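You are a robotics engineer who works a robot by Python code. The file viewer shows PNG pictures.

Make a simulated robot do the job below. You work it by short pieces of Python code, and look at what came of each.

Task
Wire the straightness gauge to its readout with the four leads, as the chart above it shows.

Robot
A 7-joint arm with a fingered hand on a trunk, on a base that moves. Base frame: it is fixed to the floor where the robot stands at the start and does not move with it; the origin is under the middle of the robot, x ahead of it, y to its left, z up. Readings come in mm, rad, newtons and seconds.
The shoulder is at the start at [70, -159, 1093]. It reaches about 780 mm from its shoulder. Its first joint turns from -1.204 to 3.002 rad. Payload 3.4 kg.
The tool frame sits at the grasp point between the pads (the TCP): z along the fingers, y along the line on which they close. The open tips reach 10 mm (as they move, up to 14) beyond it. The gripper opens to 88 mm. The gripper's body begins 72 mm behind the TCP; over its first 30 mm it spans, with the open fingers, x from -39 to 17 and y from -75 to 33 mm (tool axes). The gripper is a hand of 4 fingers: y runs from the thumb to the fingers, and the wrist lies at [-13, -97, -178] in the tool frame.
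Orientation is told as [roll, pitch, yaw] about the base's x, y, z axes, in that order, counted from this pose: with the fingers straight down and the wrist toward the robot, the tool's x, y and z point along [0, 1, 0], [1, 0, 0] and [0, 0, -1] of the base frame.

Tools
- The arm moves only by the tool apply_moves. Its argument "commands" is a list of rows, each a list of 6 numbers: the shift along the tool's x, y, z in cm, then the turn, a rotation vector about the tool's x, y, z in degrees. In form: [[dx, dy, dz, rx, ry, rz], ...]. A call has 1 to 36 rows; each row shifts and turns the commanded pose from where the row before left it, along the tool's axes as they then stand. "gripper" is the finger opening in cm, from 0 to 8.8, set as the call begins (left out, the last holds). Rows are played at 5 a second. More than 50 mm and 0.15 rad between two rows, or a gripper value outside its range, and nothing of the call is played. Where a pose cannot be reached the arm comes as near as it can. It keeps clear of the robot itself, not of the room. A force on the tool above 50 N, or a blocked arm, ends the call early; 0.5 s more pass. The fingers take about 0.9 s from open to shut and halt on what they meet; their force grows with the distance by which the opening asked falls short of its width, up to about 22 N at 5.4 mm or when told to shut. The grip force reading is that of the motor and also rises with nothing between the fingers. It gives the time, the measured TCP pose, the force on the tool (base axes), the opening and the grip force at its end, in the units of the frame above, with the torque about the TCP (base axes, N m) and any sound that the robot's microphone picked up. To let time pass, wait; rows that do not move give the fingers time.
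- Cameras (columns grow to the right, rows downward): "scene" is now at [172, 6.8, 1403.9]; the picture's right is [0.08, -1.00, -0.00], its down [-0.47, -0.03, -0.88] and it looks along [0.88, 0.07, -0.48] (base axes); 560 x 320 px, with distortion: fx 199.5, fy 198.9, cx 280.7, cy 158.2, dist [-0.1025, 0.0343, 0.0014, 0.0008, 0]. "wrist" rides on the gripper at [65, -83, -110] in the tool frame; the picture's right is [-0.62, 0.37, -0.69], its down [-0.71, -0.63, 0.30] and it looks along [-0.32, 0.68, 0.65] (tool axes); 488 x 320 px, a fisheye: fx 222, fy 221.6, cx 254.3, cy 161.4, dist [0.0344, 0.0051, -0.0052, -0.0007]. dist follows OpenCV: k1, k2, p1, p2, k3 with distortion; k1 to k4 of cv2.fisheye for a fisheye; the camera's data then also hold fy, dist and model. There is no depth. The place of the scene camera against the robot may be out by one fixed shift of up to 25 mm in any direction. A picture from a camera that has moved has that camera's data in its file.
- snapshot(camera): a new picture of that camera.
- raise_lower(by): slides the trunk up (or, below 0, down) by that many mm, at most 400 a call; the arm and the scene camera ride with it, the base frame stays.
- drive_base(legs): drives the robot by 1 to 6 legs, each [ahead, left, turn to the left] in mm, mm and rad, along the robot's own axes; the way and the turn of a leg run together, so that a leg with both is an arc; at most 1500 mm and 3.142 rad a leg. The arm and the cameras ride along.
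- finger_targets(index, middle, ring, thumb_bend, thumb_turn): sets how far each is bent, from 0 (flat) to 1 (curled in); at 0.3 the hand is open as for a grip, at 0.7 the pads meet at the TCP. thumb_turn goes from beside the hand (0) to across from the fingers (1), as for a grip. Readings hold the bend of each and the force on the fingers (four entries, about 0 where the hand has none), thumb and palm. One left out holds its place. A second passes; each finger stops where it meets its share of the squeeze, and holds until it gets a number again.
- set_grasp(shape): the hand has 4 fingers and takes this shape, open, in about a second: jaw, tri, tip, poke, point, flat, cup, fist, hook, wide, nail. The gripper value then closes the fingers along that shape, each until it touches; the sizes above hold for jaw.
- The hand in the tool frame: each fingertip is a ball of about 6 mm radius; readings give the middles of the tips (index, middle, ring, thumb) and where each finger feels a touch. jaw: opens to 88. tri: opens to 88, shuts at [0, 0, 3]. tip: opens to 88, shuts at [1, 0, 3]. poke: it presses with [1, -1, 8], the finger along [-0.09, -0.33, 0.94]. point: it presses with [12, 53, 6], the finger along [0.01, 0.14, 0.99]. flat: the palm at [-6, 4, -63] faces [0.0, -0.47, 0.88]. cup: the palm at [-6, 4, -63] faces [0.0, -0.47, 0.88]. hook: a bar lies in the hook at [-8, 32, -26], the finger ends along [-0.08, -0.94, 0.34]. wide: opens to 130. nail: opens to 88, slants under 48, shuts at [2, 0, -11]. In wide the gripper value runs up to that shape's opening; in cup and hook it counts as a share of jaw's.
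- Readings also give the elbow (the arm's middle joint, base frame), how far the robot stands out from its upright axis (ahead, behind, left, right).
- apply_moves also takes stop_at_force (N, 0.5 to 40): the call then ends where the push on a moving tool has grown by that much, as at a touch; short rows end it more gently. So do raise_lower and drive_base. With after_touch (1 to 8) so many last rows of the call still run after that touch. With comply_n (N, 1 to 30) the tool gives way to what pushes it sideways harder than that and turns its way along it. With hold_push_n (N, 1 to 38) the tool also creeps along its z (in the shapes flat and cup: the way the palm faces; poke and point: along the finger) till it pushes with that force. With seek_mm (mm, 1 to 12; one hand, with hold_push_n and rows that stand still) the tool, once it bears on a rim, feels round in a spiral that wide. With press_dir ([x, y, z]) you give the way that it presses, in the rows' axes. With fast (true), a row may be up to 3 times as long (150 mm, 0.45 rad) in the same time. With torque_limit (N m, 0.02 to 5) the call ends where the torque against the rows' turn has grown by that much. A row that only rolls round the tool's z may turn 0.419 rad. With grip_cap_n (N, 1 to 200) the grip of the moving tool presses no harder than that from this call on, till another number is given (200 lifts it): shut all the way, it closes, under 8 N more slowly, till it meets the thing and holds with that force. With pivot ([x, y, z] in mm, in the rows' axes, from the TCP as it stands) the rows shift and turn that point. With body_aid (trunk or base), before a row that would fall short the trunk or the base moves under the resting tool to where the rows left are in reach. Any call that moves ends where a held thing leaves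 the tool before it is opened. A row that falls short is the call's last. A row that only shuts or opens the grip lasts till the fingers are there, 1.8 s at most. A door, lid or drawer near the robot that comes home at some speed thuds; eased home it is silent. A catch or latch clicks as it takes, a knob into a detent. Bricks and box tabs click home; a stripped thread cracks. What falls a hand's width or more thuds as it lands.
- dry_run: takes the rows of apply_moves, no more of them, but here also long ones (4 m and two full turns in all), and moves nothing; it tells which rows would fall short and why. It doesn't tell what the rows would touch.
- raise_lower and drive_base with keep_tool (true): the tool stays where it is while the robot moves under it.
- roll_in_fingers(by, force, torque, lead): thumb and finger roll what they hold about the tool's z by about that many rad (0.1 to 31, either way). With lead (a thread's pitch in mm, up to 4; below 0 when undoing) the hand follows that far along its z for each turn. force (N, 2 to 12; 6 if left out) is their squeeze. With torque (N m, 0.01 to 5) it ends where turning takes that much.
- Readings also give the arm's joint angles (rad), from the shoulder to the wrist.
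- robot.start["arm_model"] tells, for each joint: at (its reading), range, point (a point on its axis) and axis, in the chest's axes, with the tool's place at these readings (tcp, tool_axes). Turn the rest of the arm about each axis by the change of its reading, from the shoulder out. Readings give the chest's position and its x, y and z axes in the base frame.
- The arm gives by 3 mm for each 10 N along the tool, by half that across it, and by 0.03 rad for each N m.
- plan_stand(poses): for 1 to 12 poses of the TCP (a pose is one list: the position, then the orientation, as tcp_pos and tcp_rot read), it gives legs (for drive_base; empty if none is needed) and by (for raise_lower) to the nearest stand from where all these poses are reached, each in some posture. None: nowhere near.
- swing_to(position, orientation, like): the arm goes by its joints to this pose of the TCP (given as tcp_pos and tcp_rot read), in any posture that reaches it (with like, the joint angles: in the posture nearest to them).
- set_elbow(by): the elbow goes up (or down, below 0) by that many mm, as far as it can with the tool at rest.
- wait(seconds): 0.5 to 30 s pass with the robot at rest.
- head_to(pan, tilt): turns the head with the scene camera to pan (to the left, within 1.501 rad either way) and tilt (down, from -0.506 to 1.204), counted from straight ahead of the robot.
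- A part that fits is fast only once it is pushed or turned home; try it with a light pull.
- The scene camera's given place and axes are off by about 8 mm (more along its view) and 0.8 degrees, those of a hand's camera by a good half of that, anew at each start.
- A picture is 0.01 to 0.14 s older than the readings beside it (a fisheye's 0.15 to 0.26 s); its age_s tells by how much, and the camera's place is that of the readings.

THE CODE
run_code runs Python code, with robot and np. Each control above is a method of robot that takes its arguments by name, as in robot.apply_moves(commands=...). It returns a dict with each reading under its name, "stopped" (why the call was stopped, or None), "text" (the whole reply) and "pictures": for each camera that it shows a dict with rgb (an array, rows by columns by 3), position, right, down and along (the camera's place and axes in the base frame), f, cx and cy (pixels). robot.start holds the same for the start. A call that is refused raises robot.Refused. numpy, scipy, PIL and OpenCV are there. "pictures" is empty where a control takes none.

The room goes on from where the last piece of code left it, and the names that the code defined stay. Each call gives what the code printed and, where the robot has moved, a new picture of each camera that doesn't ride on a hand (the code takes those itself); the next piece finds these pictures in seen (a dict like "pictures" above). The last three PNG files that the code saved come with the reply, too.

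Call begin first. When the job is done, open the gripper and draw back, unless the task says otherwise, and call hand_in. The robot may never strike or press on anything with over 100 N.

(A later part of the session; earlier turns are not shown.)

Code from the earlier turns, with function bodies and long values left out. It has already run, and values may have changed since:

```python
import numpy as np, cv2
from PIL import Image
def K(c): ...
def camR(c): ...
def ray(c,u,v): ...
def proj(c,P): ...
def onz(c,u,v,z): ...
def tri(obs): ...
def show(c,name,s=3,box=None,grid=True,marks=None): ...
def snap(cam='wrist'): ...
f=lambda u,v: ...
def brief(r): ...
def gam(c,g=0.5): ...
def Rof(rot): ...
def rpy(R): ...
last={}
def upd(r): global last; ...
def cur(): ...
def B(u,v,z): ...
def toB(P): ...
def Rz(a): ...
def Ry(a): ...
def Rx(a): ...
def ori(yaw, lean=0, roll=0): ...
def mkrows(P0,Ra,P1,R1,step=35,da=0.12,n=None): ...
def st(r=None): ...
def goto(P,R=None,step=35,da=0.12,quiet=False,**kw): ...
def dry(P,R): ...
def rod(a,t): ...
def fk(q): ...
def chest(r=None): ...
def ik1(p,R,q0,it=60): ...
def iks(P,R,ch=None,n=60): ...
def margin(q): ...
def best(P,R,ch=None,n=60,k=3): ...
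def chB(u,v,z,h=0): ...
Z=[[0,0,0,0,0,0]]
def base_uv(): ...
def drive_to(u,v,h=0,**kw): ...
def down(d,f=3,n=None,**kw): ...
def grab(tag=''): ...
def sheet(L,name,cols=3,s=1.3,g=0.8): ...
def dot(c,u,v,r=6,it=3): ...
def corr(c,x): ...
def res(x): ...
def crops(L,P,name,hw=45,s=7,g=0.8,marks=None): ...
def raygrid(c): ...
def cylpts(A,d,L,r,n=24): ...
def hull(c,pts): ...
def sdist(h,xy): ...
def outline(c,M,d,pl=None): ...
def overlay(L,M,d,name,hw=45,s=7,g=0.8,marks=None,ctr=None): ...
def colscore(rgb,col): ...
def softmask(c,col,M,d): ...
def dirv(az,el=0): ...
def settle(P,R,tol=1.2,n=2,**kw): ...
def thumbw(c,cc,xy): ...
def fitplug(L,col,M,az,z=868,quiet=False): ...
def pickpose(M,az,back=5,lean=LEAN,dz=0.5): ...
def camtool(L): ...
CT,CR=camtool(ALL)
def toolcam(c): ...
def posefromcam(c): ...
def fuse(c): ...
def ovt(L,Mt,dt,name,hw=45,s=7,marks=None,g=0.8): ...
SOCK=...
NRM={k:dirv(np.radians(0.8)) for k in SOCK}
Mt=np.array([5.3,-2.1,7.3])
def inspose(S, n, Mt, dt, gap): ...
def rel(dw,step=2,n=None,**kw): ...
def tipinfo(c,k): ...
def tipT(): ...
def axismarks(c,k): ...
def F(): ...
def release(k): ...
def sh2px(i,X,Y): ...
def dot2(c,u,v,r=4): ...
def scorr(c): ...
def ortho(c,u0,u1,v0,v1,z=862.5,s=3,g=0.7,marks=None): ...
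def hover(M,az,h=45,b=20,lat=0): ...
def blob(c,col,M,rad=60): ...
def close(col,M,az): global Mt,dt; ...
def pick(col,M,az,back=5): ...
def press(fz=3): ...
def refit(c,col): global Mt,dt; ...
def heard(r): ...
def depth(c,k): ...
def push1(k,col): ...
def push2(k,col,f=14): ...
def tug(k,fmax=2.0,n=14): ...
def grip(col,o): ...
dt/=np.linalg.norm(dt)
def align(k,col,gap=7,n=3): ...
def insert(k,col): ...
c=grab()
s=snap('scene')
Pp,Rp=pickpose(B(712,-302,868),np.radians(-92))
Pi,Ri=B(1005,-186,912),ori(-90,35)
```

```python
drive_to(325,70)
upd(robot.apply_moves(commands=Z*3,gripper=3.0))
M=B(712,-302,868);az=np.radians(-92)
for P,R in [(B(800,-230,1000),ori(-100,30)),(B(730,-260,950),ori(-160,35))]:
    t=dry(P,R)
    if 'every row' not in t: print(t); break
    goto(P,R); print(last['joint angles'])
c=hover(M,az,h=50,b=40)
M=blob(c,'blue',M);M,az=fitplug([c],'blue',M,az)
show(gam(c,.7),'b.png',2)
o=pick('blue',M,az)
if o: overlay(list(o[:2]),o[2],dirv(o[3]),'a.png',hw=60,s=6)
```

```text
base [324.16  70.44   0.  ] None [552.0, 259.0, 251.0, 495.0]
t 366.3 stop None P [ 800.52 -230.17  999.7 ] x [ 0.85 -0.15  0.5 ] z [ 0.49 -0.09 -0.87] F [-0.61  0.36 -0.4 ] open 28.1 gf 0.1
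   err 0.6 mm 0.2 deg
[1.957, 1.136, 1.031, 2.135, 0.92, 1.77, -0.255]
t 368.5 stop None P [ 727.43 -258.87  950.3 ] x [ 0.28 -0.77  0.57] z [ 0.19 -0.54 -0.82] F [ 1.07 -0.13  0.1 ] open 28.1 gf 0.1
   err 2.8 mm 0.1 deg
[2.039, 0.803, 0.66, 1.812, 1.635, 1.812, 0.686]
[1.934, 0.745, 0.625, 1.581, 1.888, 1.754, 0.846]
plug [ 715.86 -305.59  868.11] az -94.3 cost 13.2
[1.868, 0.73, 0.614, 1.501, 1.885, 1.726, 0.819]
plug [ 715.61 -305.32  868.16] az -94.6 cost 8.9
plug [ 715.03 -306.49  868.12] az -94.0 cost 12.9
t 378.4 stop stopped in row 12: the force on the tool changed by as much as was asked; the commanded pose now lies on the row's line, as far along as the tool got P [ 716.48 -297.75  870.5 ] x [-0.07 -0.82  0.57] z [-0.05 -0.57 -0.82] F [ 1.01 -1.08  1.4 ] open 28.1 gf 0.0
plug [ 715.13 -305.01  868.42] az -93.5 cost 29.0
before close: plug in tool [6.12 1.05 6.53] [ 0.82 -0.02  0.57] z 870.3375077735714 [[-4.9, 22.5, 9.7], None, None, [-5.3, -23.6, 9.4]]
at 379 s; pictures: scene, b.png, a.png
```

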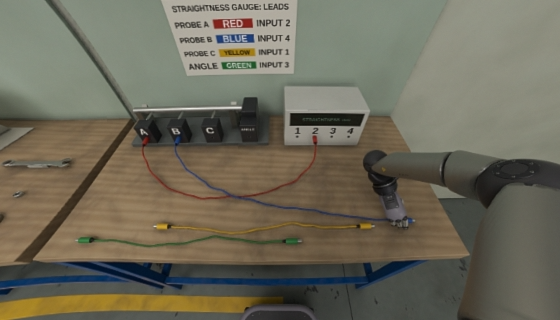

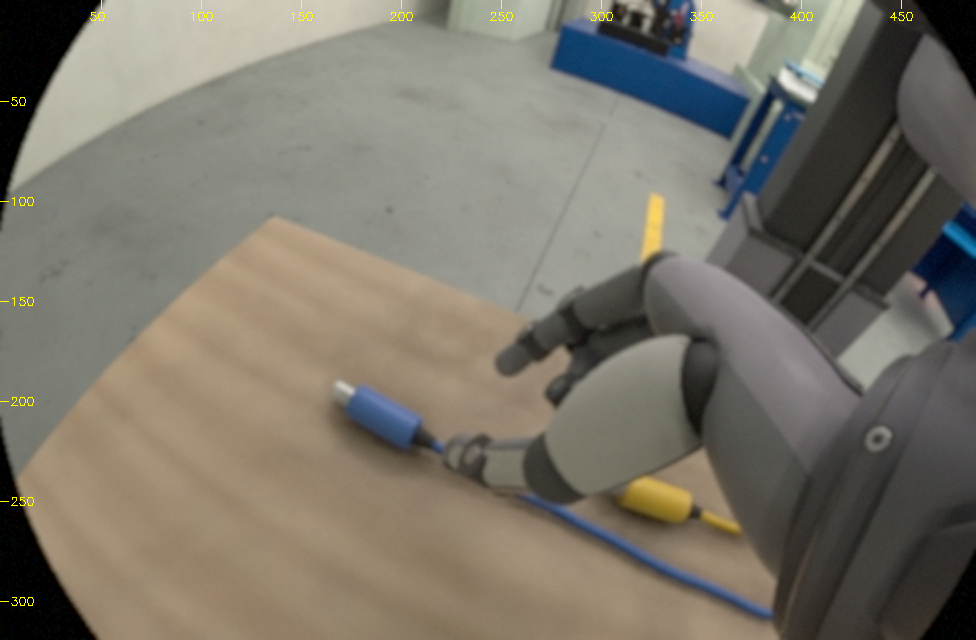

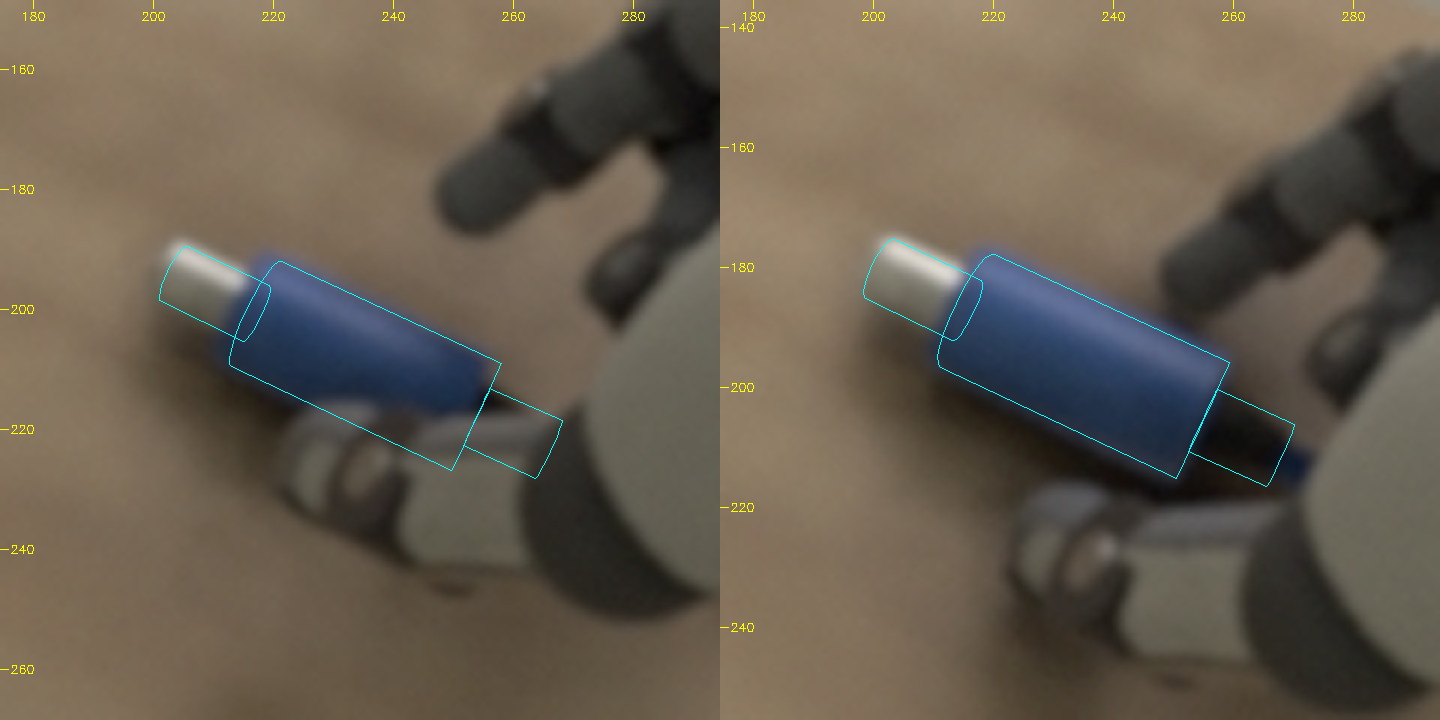

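```python
c2,c3=grip('blue',o)
rel(B(0,8,35),step=10)
P,R=inspose(SOCK[4],NRM[4],Mt,dt,45)
for P_,R_ in [(B(835,-262,930),ori(-152,35)),(P+[0,0,15],R)]:
    t=dry(P_,R_)
    if 'every row' not in t: print(t); break
    goto(P_,R_,step=12,da=0.08); print(last['joint angles'])
print(dry(*inspose(SOCK[4],NRM[4],Mt,dt,-25)))
c4=grab();refit(c4,'blue')
ovt([c2,c4],Mt,dt,'a.png',hw=70,s=6,marks=np.array([SOCK[4]]),g=.6)
```

```text
pressed 870.5 [0.12, -0.12, 1.84] [None, None, None, [-3.2, -20.3, 9.6]] [0.1, 0.0, 0.0, 0.0, 2.5, 0.0]
12.4 [10.4, 0.1, 0.0, 0.1, 10.1, 0.0] [[0.8, 10.7, 2.7], [-7.2, -1.6, -48.7], [-21.6, -3.5, -54.5], [0.8, -12.5, 2.6]] [-1.4, -0.2, 2.1]
plug [ 716.27 -306.11  868.12] az -86.5 cost 20.0
in tool [7.23 0.85 6.34] [ 0.81 -0.14  0.57] off pinch [ 0.71  2.75 -0.32] along sight 1.01
[[0.2, 7.8, 4.6], None, None, [1.3, -8.3, 2.9]] 9.6 [-0.57, 0.45, 1.77]
refit along -0.3 across 0.3 turn 1.5 deg [7.34 0.87 5.69] [ 0.82 -0.12  0.56] cost 19.6
[[0.9, 7.9, 2.4], None, None, [0.6, -7.4, 2.1]] 9.8 12.5
t 389.3 stop None P [ 834.95 -260.69  929.9 ] x [ 0.39 -0.72  0.57] z [ 0.27 -0.5  -0.82] F [-0.25  0.55 -0.2 ] open 12.5 gf 10.1
   err 1.3 mm 0.2 deg
[1.881, 0.517, 0.632, 1.326, 1.651, 1.667, 0.354]
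t 392.3 stop None P [ 949.72 -182.21  927.1 ] x [ 0.82 -0.08  0.57] z [ 0.56 -0.06 -0.82] F [0.43 0.73 0.4 ] open 12.3 gf 9.6
   err 2.8 mm 0.3 deg
[1.927, 0.435, 0.586, 1.436, 1.189, 1.187, -0.11]
every row is in reach
fingertips at the last pose, as now bent (base frame): [[937.0, -451.0, 909.0], [908.0, -426.0, 947.0], [894.0, -419.0, 945.0], [945.0, -429.0, 910.0]]
refit along 0.8 across 0.2 turn 6.0 deg [8.1  0.96 6.05] [ 0.86 -0.04  0.51] cost 14.7
at 393 s; pictures: scene, a.png
```

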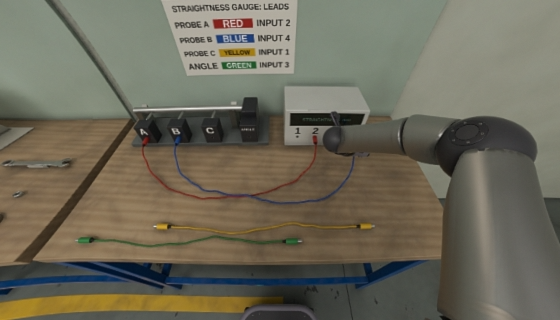

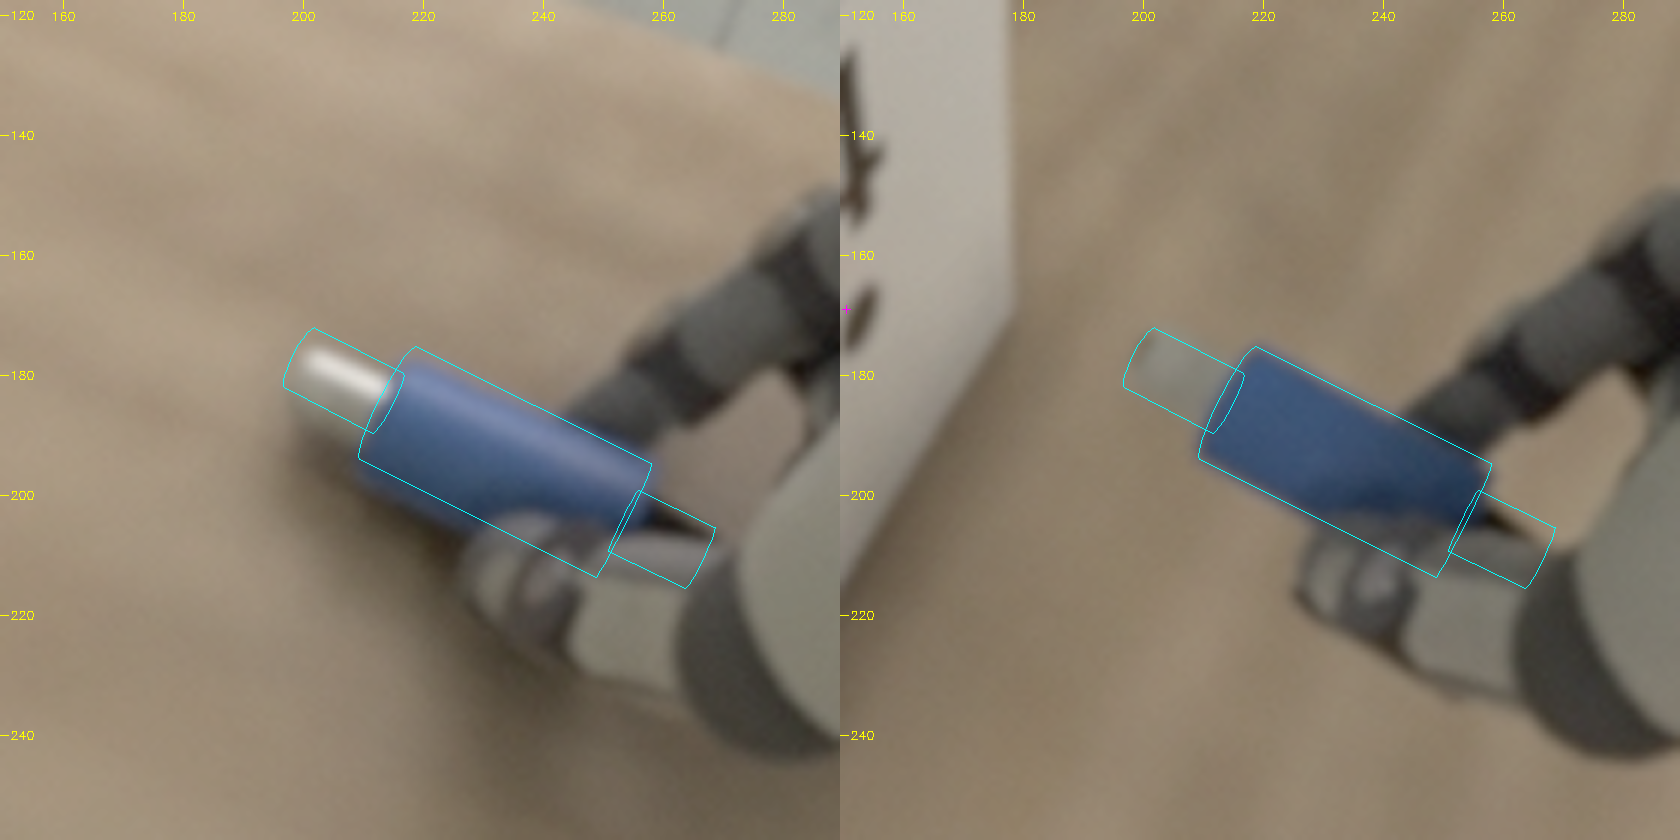

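```python
def level(p=34.3):
    # slide the fitted axis along the line of sight (which the picture cannot show) to the pitch it was picked up at
    global dt
    los=(Mt-CT)/np.linalg.norm(Mt-CT);up=np.array([np.sin(np.radians(p)),0,-np.cos(np.radians(p))])
    dt=dt-los*(dt@up)/(los@up);dt/=np.linalg.norm(dt);print('levelled',dt)
level()
los=(Mt-CT)/np.linalg.norm(Mt-CT);Mt=Mt-0.7*los
L=insert(4,'blue')
```

```text
levelled [0.83 0.   0.56]
refit along -0.8 across -1.7 turn -1.2 deg [ 7.22 -0.81  5.86] [ 0.82 -0.01  0.57] cost 13.4
refit along -0.3 across 0.7 turn 0.3 deg [ 7.21 -0.24  5.41] [ 0.82 -0.01  0.57] cost 12.2
refit along -0.0 across -0.0 turn 0.4 deg [ 7.19 -0.28  5.42] [ 0.82 -0.    0.57] cost 10.1
lateral errs [[0.6, -1.5], [-0.3, -2.4], [-0.6, -1.3]] gap 8.2 dir [ 1.    0.03 -0.01]
refit along -0.0 across 0.0 turn -0.0 deg [ 7.19 -0.28  5.42] [ 0.82 -0.    0.57] cost 9.5
tip-socket [-7.99 -0.04 -0.87] dir [ 1.    0.02 -0.01]
[] stopped in row 12: the force on the tool changed by as much as was asked; the commanded pose now lies on the row's line, as far along as the tool got
t 401.7 stop None P [ 999.47 -187.29  911.8 ] x [0.83 0.02 0.56] z [ 0.56  0.01 -0.83] F [-2.49 -0.35 -0.1 ] open 11.4 gf 22.5
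tip-socket [ 5.21 -0.33 -1.06] dir [ 1.    0.02 -0.01]
['heard: snap'] stopped in row 16: the force on the tool changed by as much as was asked; the commanded pose now lies on the row's line, as far along as the tool got
t 405.9 stop None P [1007.21 -187.62  911.4 ] x [0.83 0.02 0.56] z [ 0.56  0.01 -0.83] F [-9.16 -0.97 -0.7 ] open 12.3 gf 22.2
tip-socket [12.6   0.09 -0.67] dir [ 1.    0.02 -0.01]
at 406 s; pictures: scene, a.png
```

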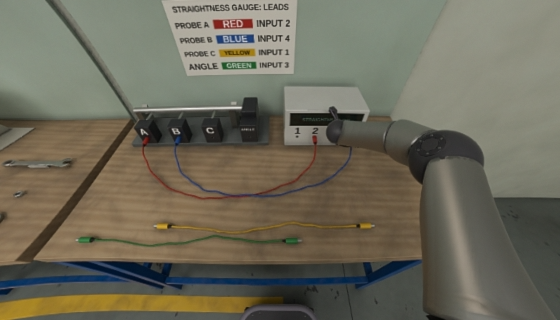

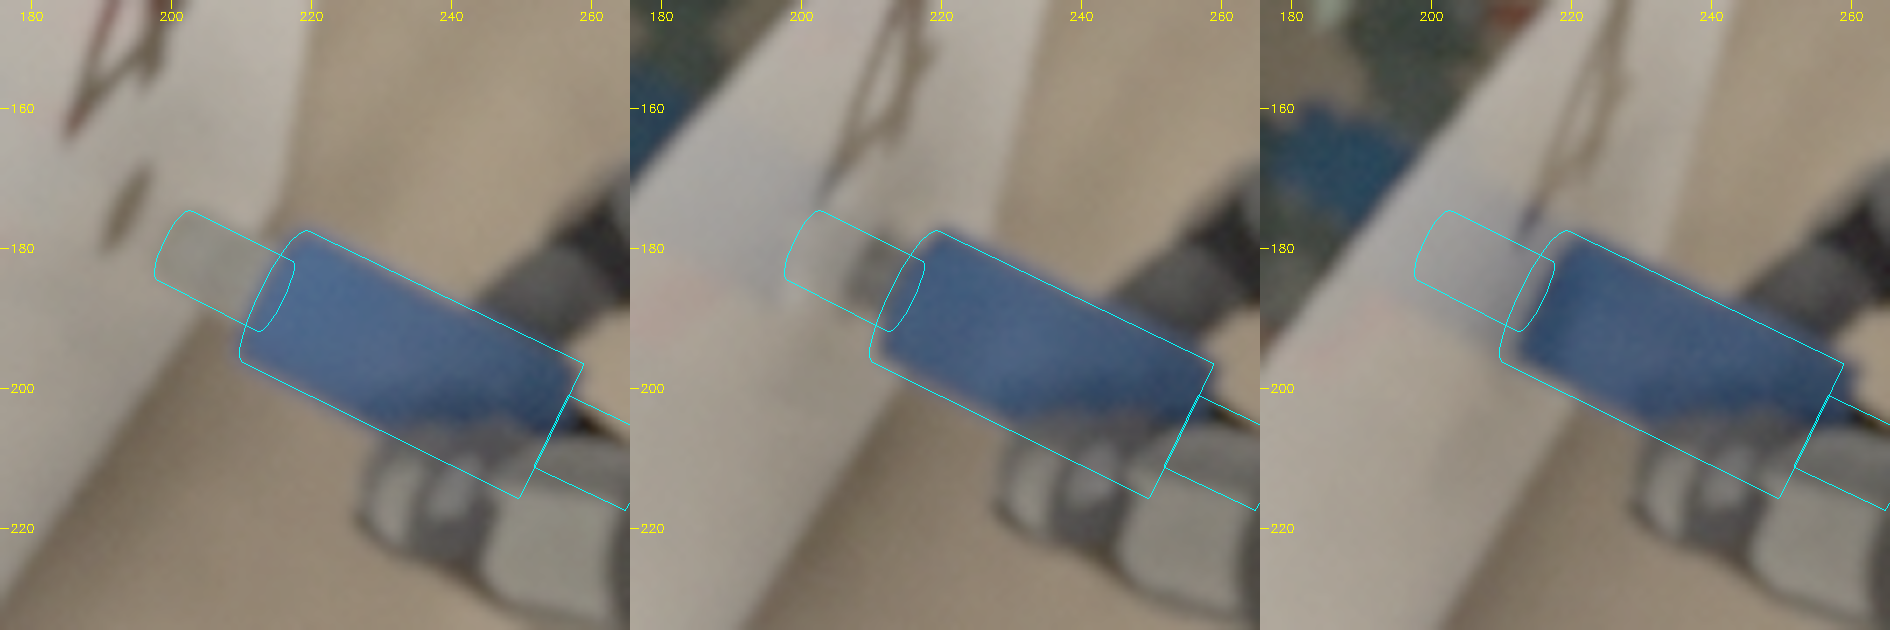

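```python
tug(4);release(4)
c=grab();show(gam(c,.6),'a.png',2)
goto(B(850,-180,1020),ori(-40,25),quiet=True);print(last['joint angles'])
Pp,Rp=pickpose(B(692,416,868),np.radians(90))
for (u,v,z) in [(325,600,1172),(250,600,1172),(180,600,1172),(120,550,1172),(250,750,1172)]:
    print(u,v,z);best(Pp,Rp,chB(u,v,z),n=20,k=2)
```

```text
tug [(1006.1, -4.0), (1004.0, 0.1), (1003.6, 1.8), (1004.0, 2.4)]
t 412.5 stop None P [1006.05 -187.93  910.9 ] x [0.83 0.02 0.56] z [ 0.56  0.01 -0.83] F [-0.37  0.21 -0.1 ] open 28.3 gf 0.1
t 415.3 stop None P [ 941.12 -188.    962.5 ] x [0.83 0.02 0.56] z [ 0.56  0.01 -0.83] F [-0.99 -0.16  0.6 ] open 28.3 gf 0.1
[2.683, 0.937, 0.197, 2.075, 1.033, 0.668, -1.038]
325 600 1172
  m 0.26 [ 0.32  1.7   2.11  2.26  0.6   0.11 -1.66] elb [  80. -438.   16.] wr [ 270. -303. -163.]
  m 0.26 [ 1.06  1.68  1.41  2.26  0.98  0.17 -2.09] elb [  65. -438.   -2.] wr [ 270. -303. -163.]
250 600 1172
  m 0.49 [ 2.13  1.32  0.35  2.03  0.92  0.06 -1.8 ] elb [ 151. -425.   21.] wr [ 345. -303. -163.]
  m 0.49 [ 0.85  1.47  1.77  2.03  1.35  0.28 -2.39] elb [ 116. -432.  -32.] wr [ 345. -303. -163.]
180 600 1172
  m 0.75 [ 1.99  1.03  0.44  1.76  0.89 -0.1  -1.54] elb [ 222. -390.   41.] wr [ 415. -303. -163.]
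  m 0.22 [ 1.86 -0.18 -0.65  1.76  2.16 -1.25 -1.62] elb [ 343. -124.   59.] wr [ 415. -303. -163.]
120 550 1172
  m 0.84 [ 1.87  0.76  0.54  1.56 -2.02  0.11  1.56] elb [ 281. -339.   40.] wr [ 475. -253. -163.]
  m 0.73 [ 0.99  1.    1.84  1.56 -1.72 -0.49  0.66] elb [ 220. -378.  -88.] wr [ 475. -253. -163.]
250 750 1172
  m 0.89 [ 1.1   1.58  1.5   1.62 -0.54 -0.51 -0.55] elb [  93. -437.  -13.] wr [ 345. -453. -163.]
  m 0.83 [ 2.    0.46 -0.61  1.62  1.64 -1.18 -1.79] elb [ 301. -296.   81.] wr [ 345. -453. -163.]
at 418 s; pictures: scene, a.png
```

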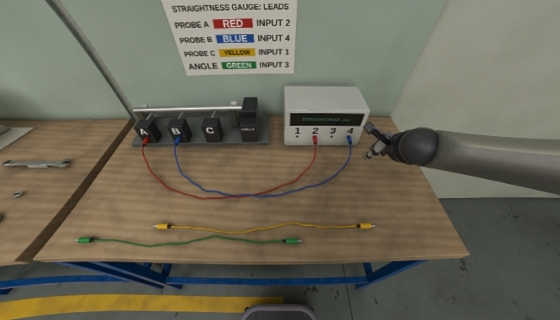

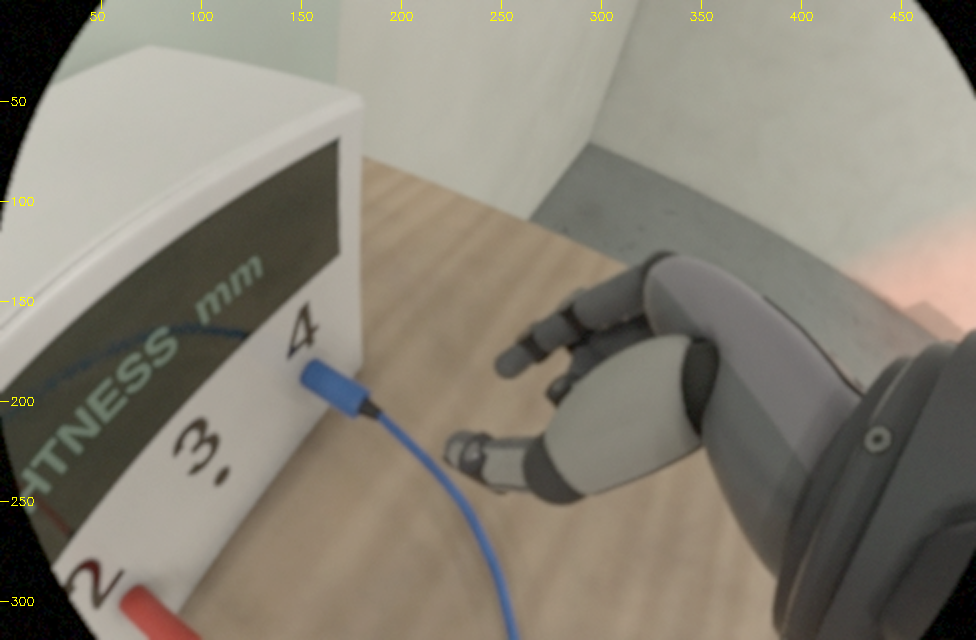

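```python
drive_to(270,630)
upd(robot.apply_moves(commands=Z*3,gripper=3.0))
M=B(692,416,868);az=np.radians(90)
c=hover(M,az,h=50,b=40)
M=blob(c,'yellow',M);M,az=fitplug([c],'yellow',M,az)
show(gam(c,.7),'b.png',2)
o=pick('yellow',M,az)
if o: overlay(list(o[:2]),o[2],dirv(o[3]),'a.png',hw=60,s=6)
```

```text
base [270.13 613.42  -0.  ] None [557.0, 257.0, 257.0, 461.0]
[2.793, 1.124, -0.363, 2.073, 0.728, -0.178, -1.487]
plug [689.79 410.68 868.07] az 91.6 cost 7.7
[2.676, 1.173, -0.271, 2.035, 0.691, -0.173, -1.503]
plug [690.51 409.95 868.05] az 91.3 cost 9.2
plug [690.27 411.3  868.08] az 93.3 cost 8.6
t 431.5 stop stopped in row 12: the force on the tool changed by as much as was asked; the commanded pose now lies on the row's line, as far along as the tool got P [690.74 402.98 870.5 ] x [-0.02  0.82  0.57] z [-0.02  0.57 -0.82] F [ 1.17 -0.52  0.9 ] open 30.4 gf 0.0
plug [690.5  410.04 868.4 ] az 91.7 cost 23.3
before close: plug in tool [ 4.45 -1.19  4.29] [ 0.82 -0.    0.57] z 869.9106024811533 [None, None, None, [-4.3, -23.0, 9.2]]
at 432 s; pictures: scene, b.png, a.png
```

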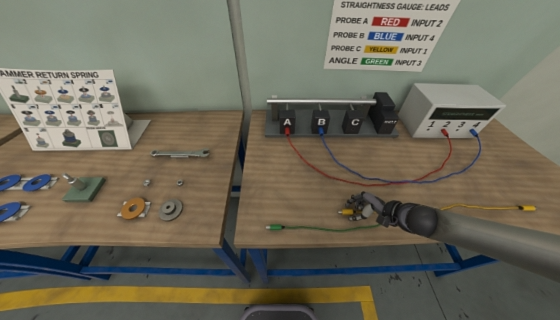

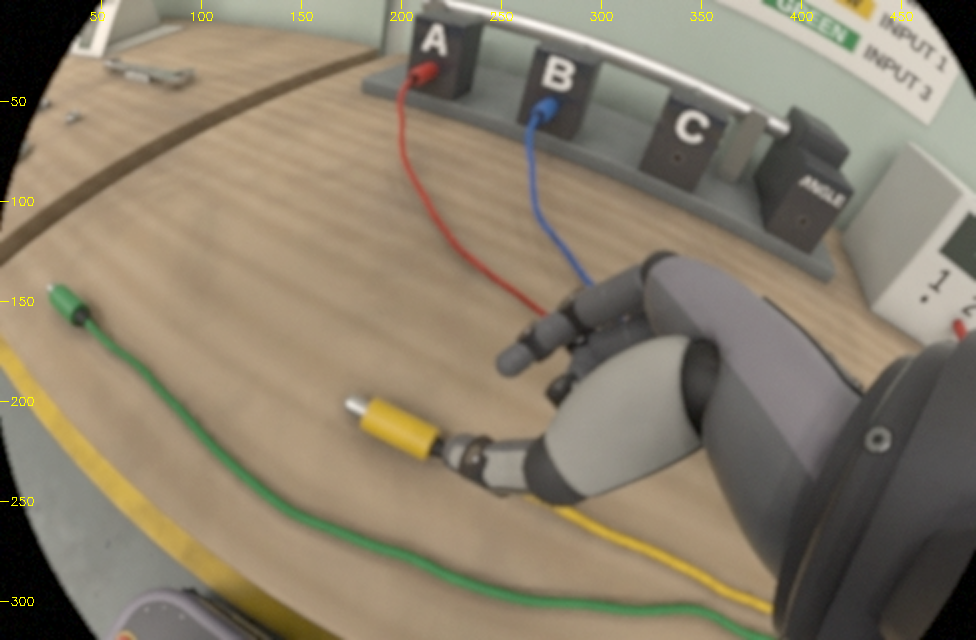

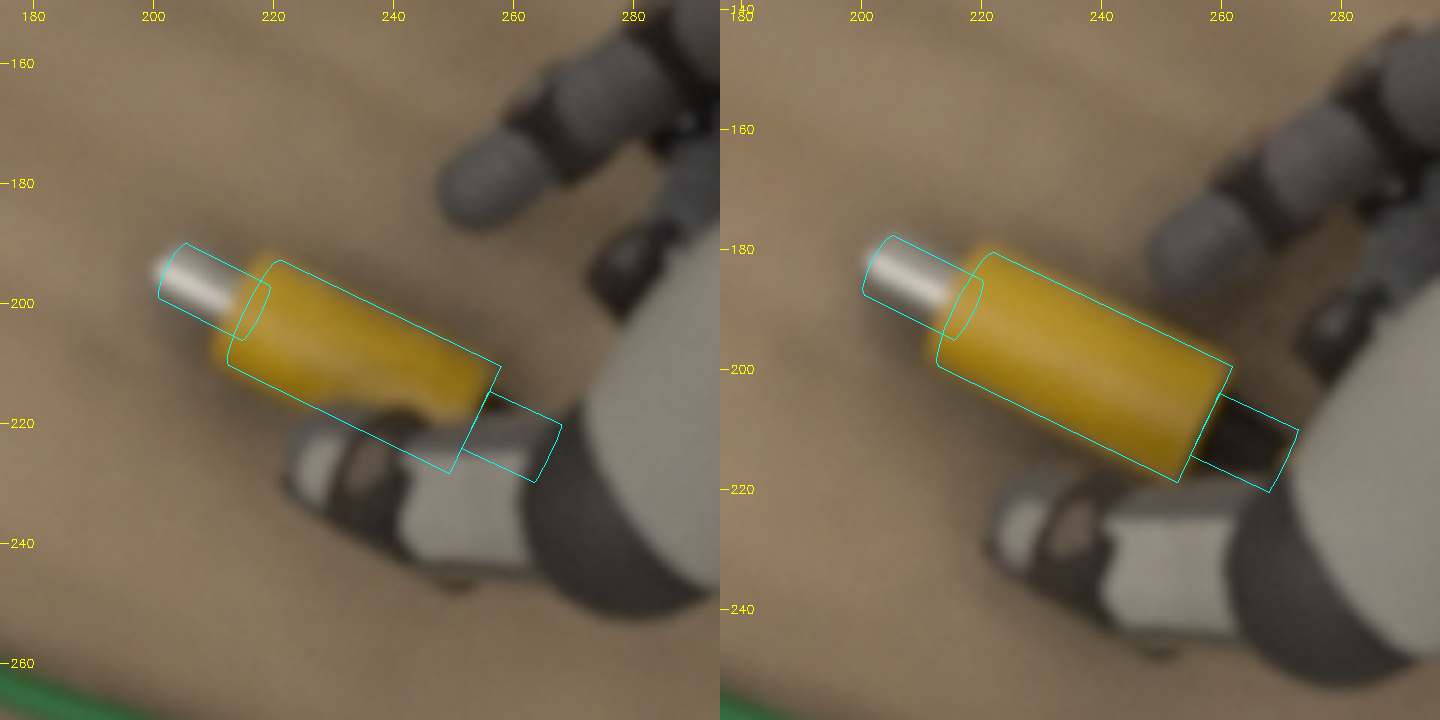

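```python
c2,c3=grip('yellow',o)
rel(B(0,0,55),step=10)
P,R=inspose(SOCK['C'],NRM['C'],Mt,dt,45)
for P_,R_ in [(B(820,385,950),ori(-35,35)),(P+[0,0,25],R)]:
    t=dry(P_,R_)
    if 'every row' not in t: print(t); break
    goto(P_,R_,step=12,da=0.08); print(last['joint angles'])
print(dry(*inspose(SOCK['C'],NRM['C'],Mt,dt,-25)))
c4=grab();refit(c4,'yellow')
ovt([c2,c4],Mt,dt,'a.png',hw=70,s=6,marks=np.array([SOCK['C']]),g=.6)
```

```text
pressed 869.8 [-0.91, -0.44, 3.86] [[-4.2, 18.5, 9.5], None, None, [-3.7, -18.8, 8.9]] [2.3, 0.1, 0.0, 0.1, 1.1, 0.1]
10.2 [14.2, 0.1, 0.0, 0.0, 12.3, 0.1] [[0.8, 9.8, 2.9], [-7.1, -3.0, -46.8], [-21.3, -6.1, -53.1], [1.1, -11.6, 1.8]] [0.7, 0.6, 3.0]
plug [689.66 410.6  868.24] az 95.7 cost 19.3
in tool [ 5.02 -1.05  3.09] [ 0.82 -0.07  0.57] off pinch [ 0.82  0.5  -1.11] along sight -0.87
[[2.1, 6.9, 3.1], None, None, [0.3, -9.3, 2.9]] 9.9 [-0.15, -0.22, 1.34]
refit along 0.3 across -0.3 turn 0.1 deg [ 4.94 -1.12  3.72] [ 0.82 -0.07  0.57] cost 10.0
[[1.0, 6.7, 3.1], None, None, [-1.1, -8.7, 3.2]] 10.2 10.5
t 443.3 stop None P [820.87 386.85 950.2 ] x [0.47 0.67 0.58] z [ 0.34  0.47 -0.82] F [0.43 0.32 0.4 ] open 12.5 gf 10.0
   err 2.0 mm 0.4 deg
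[2.183, 1.134, 0.543, 1.974, 0.588, 0.567, -0.852]
t 446.5 stop None P [945.49 323.34 932.2 ] x [ 0.82 -0.03  0.57] z [ 0.57 -0.02 -0.82] F [-0.14 -0.24 -0.2 ] open 12.4 gf 9.4
   err 2.6 mm 0.6 deg
[1.768, 0.532, 0.812, 1.18, 1.061, 1.134, -0.391]
would fall short: row 2 (row 2: the arm is stretched; short by 6.0 mm and 0.0 rad; the last pose is in reach with the trunk moved by -50.0 mm; with body_aid the robot looks for a place from which the rows are in reach)
fingertips at the last pose, as now bent (base frame): [[1063.0, 47.0, 906.0], [1032.0, 71.0, 945.0], [1018.0, 77.0, 942.0], [1069.0, 70.0, 907.0]]
refit along 0.0 across 1.3 turn 2.5 deg [ 5.43 -0.03  3.18] [ 0.83 -0.04  0.55] cost 2.8
at 447 s; pictures: scene, a.png
```

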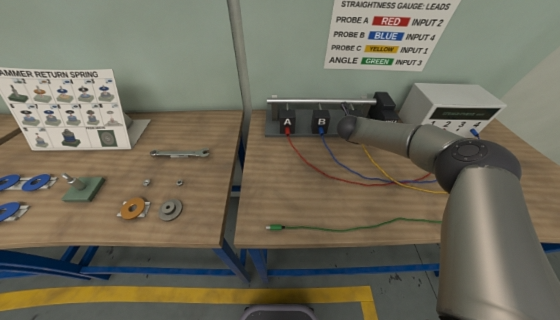

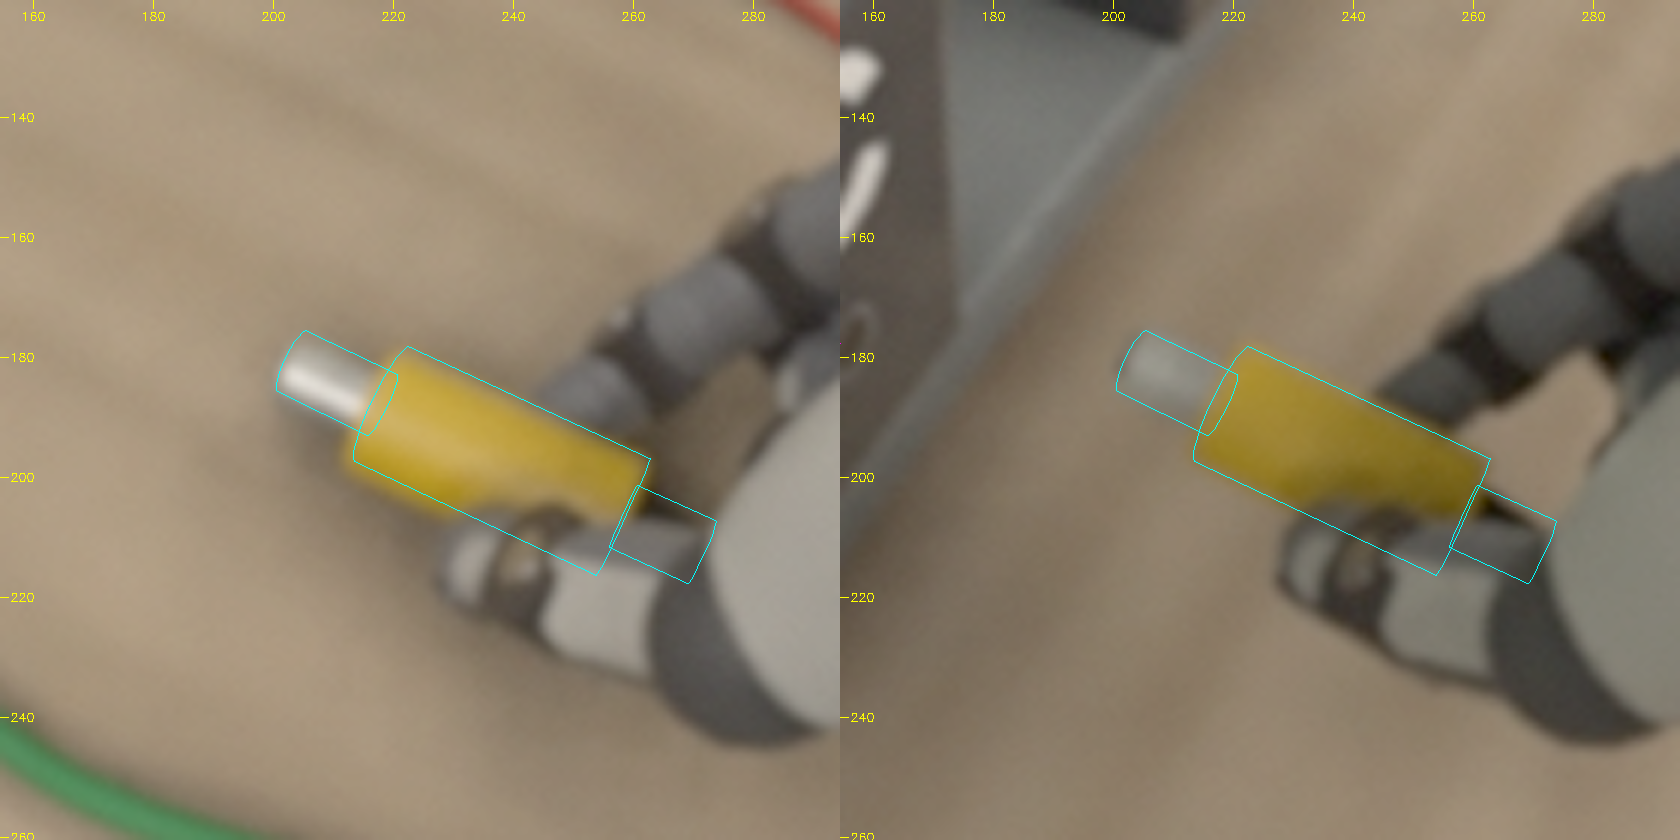

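```python
drive_to(325,570,keep_tool=True);st()
SOCK['C']=B(1022.8,328.2,909.2)
level()
t=dry(*inspose(SOCK['C'],NRM['C'],Mt,dt,-25));print(t)
if 'every row' in t: L=insert('C','yellow')
```

```text
base [324.75 572.2    0.  ] None [633.0, 238.0, 262.0, 375.0]
t 449.4 stop None P [943.51 326.54 931.4 ] x [ 0.82 -0.04  0.57] z [ 0.57 -0.03 -0.82] F [ 0.68  0.18 -0.2 ] open 12.4 gf 10.0
levelled [ 0.83 -0.03  0.56]
every row is in reach
fingertips at the last pose, as now bent (base frame): [[1064.0, 47.0, 908.0], [1033.0, 69.0, 947.0], [1018.0, 74.0, 944.0], [1070.0, 70.0, 909.0]]
refit along 0.1 across -0.0 turn -0.4 deg [ 5.5  -0.06  3.25] [ 0.82 -0.03  0.57] cost 4.0
refit along 0.1 across -0.0 turn -0.1 deg [ 5.55 -0.07  3.29] [ 0.82 -0.03  0.57] cost 4.6
refit along 0.1 across -0.0 turn 0.1 deg [ 5.59 -0.09  3.33] [ 0.82 -0.03  0.57] cost 5.4
lateral errs [[1.2, -0.4], [0.5, -0.1], [1.4, 0.3]] gap 5.2 dir [ 1.    0.03 -0.01]
refit along 0.0 across 0.0 turn 0.1 deg [ 5.6  -0.08  3.33] [ 0.82 -0.03  0.57] cost 6.4
tip-socket [-5.75 -0.14 -0.34] dir [ 1.    0.03 -0.  ]
[] stopped in row 11: the force on the tool changed by as much as was asked; the commanded pose now lies on the row's line, as far along as the tool got
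t 458.3 stop None P [993.57 325.37 910.8 ] x [ 0.83 -0.    0.56] z [ 0.56 -0.   -0.83] F [-4.1   0.26 -0.1 ] open 9.7 gf 21.5
tip-socket [ 4.93 -1.48  1.53] dir [ 1.    0.03 -0.01]
[] stopped in row 14: the force on the tool changed by as much as was asked; the commanded pose now lies on the row's line, as far along as the tool got
t 462.2 stop None P [995.34 327.29 911.4 ] x [ 0.83 -0.    0.56] z [ 0.56 -0.   -0.83] F [-10.26   0.08  -1.  ] open 10.2 gf 21.4
tip-socket [ 7.61 -0.22  1.77] dir [ 1.    0.03 -0.01]
at 462 s; pictures: scene, a.png
```

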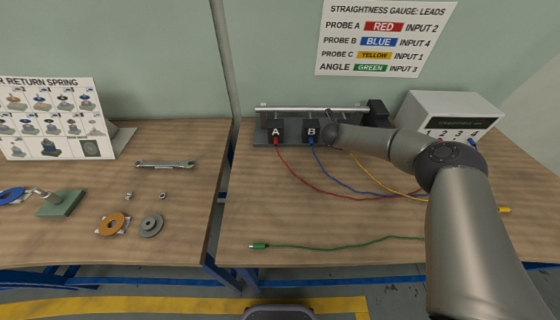

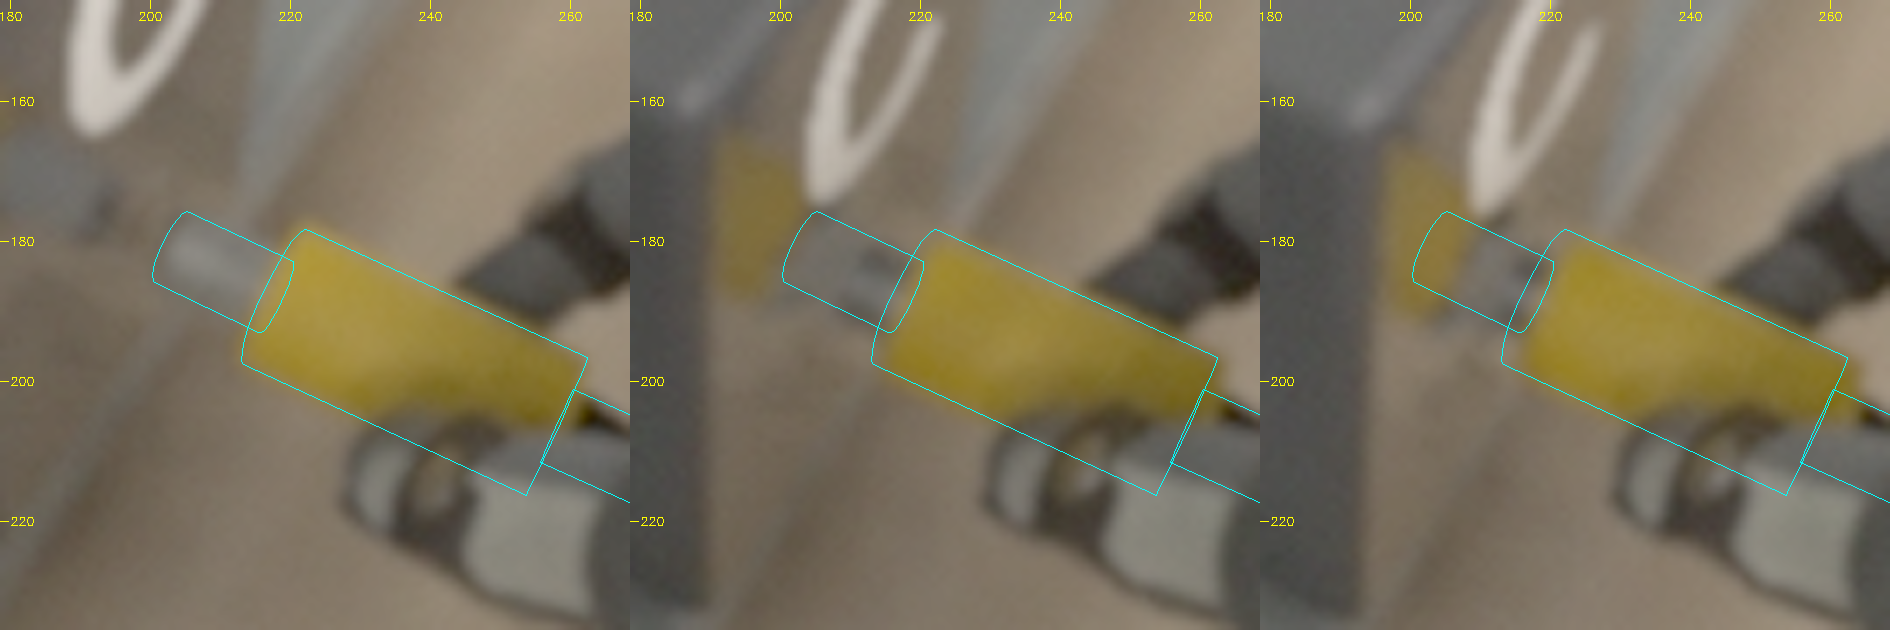

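```python
print(last['text'])
r=rel(NRM['C']*14+B(0,0,-0.7),step=0.7,stop_at_force=12);print(heard(r),r['stopped']);c=grab();st();tipinfo(c,'C')
ovt([L[-1],c],Mt,dt,'a.png',hw=45,s=7,g=.5)
```

```text
t: 462.2
tcp_pos: [1045.9, 62.5, 911.4]
tcp_rot: [0.595, 0.0, -1.829]
wrist_force: [-9.9, 2.7, -1.0]
mean force: [-9.24, 2.76, 0.17]
moment: [-0.02, 0.01, 0.04]
opening: 10.2
gripper_force: 21.4
shape: tip
bend: [0.65, 1.0, 1.0, 0.64, 1.0]
finger forces: [20.6, 0.0, 0.1, 0.0, 21.2, 0.1]
fingertips: [[-0.1, 10.7, 3.4], [-7.5, -2.0, -50.2], [-20.7, -3.1, -56.4], [-0.7, -11.0, 2.4]]
touch: [[0.0, 7.8, 3.5], -, -, [-0.1, -6.3, 2.3]]
joint angles: [1.7, 0.45, 0.848, 1.164, 1.04, 1.162, -0.349]
elbow: [715.4, 133.4, 1194.8]
trunk travel left (down, up): [-800.0, 40.0]
robot x, y, heading: [457.6, 471.0, -0.26]
stands out: [683.0, 238.0, 262.0, 339.0]
chest position: [457.5, 471.1, 1178.7]
chest axes: [[0.9672, -0.254, 0.0009], [0.254, 0.9672, 0.0012], [-0.0012, -0.001, 1.0]]
head pan, tilt: [0.0, 0.852]
['heard: snap'] None
t 467.4 stop None P [1003.86  326.75  912.5 ] x [ 0.83 -0.01  0.56] z [ 0.56 -0.   -0.83] F [-18.66   2.52   1.6 ] open 9.9 gf 22.3
tip-socket [15.36  0.22  2.89] dir [ 1.    0.03 -0.01]
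at 467 s; pictures: scene, a.png
```

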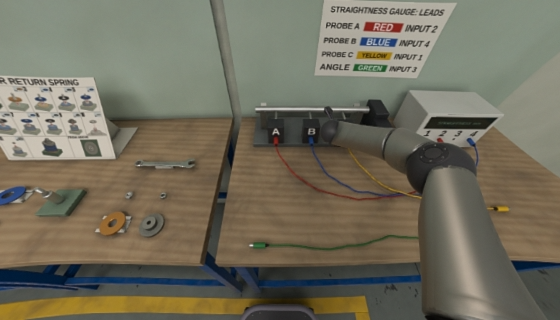

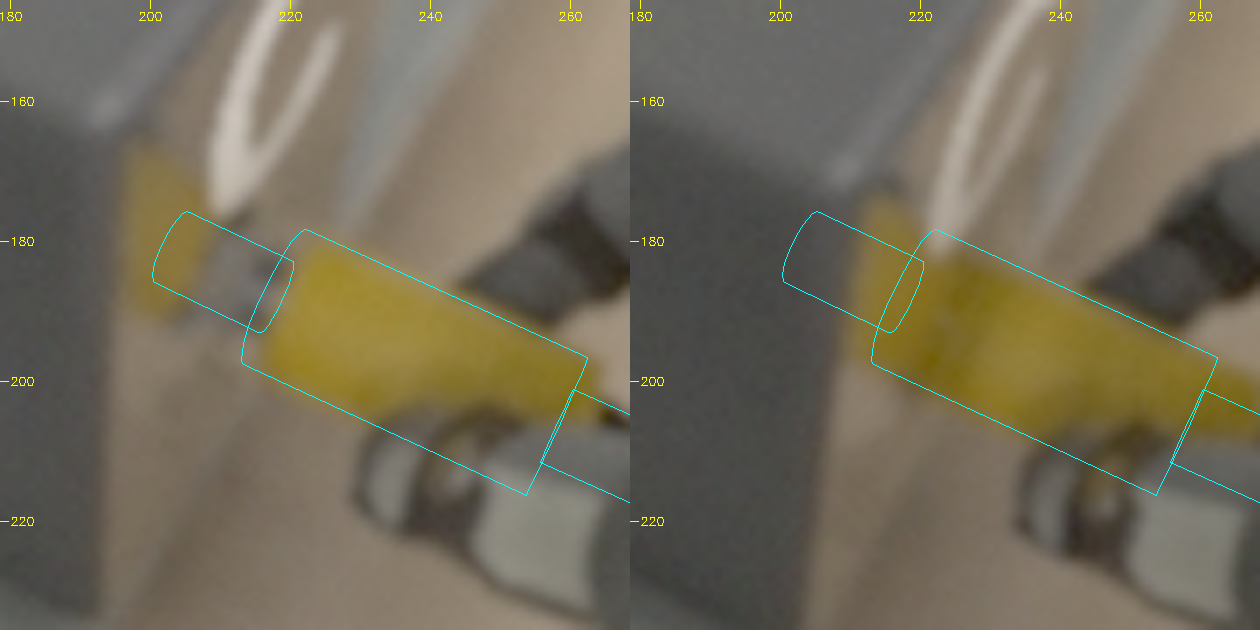

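```python
tug('C');release('C')
c=grab();show(gam(c,.6),'a.png',2)
goto(B(850,300,1020),ori(-50,25),quiet=True);print(last['joint angles'])
drive_to(320,200)
s=snap('scene')
Image.fromarray(ortho(s,580,1100,-500,780,s=1.4)).save('b.png')
```

```text
tug [(1002.2, -15.0), (1002.4, -10.5), (1000.4, -4.2), (1001.0, -0.1), (1000.9, 1.2), (1000.7, 3.6)]
t 475.7 stop None P [1002.04  326.58  909.3 ] x [ 0.83 -0.    0.56] z [ 0.56  0.   -0.83] F [-0.19 -0.05 -0.1 ] open 26.7 gf 0.0
t 478.5 stop None P [940.09 326.57 958.5 ] x [ 0.83 -0.    0.56] z [ 0.56  0.   -0.83] F [-0.65 -0.69  0.9 ] open 26.7 gf 0.0
[2.412, 1.22, 0.62, 2.082, 0.956, 1.056, -1.101]
base [317.88 203.96  -0.01] None [551.0, 238.0, 249.0, 492.0]
at 483 s; pictures: scene, a.png, b.png
```

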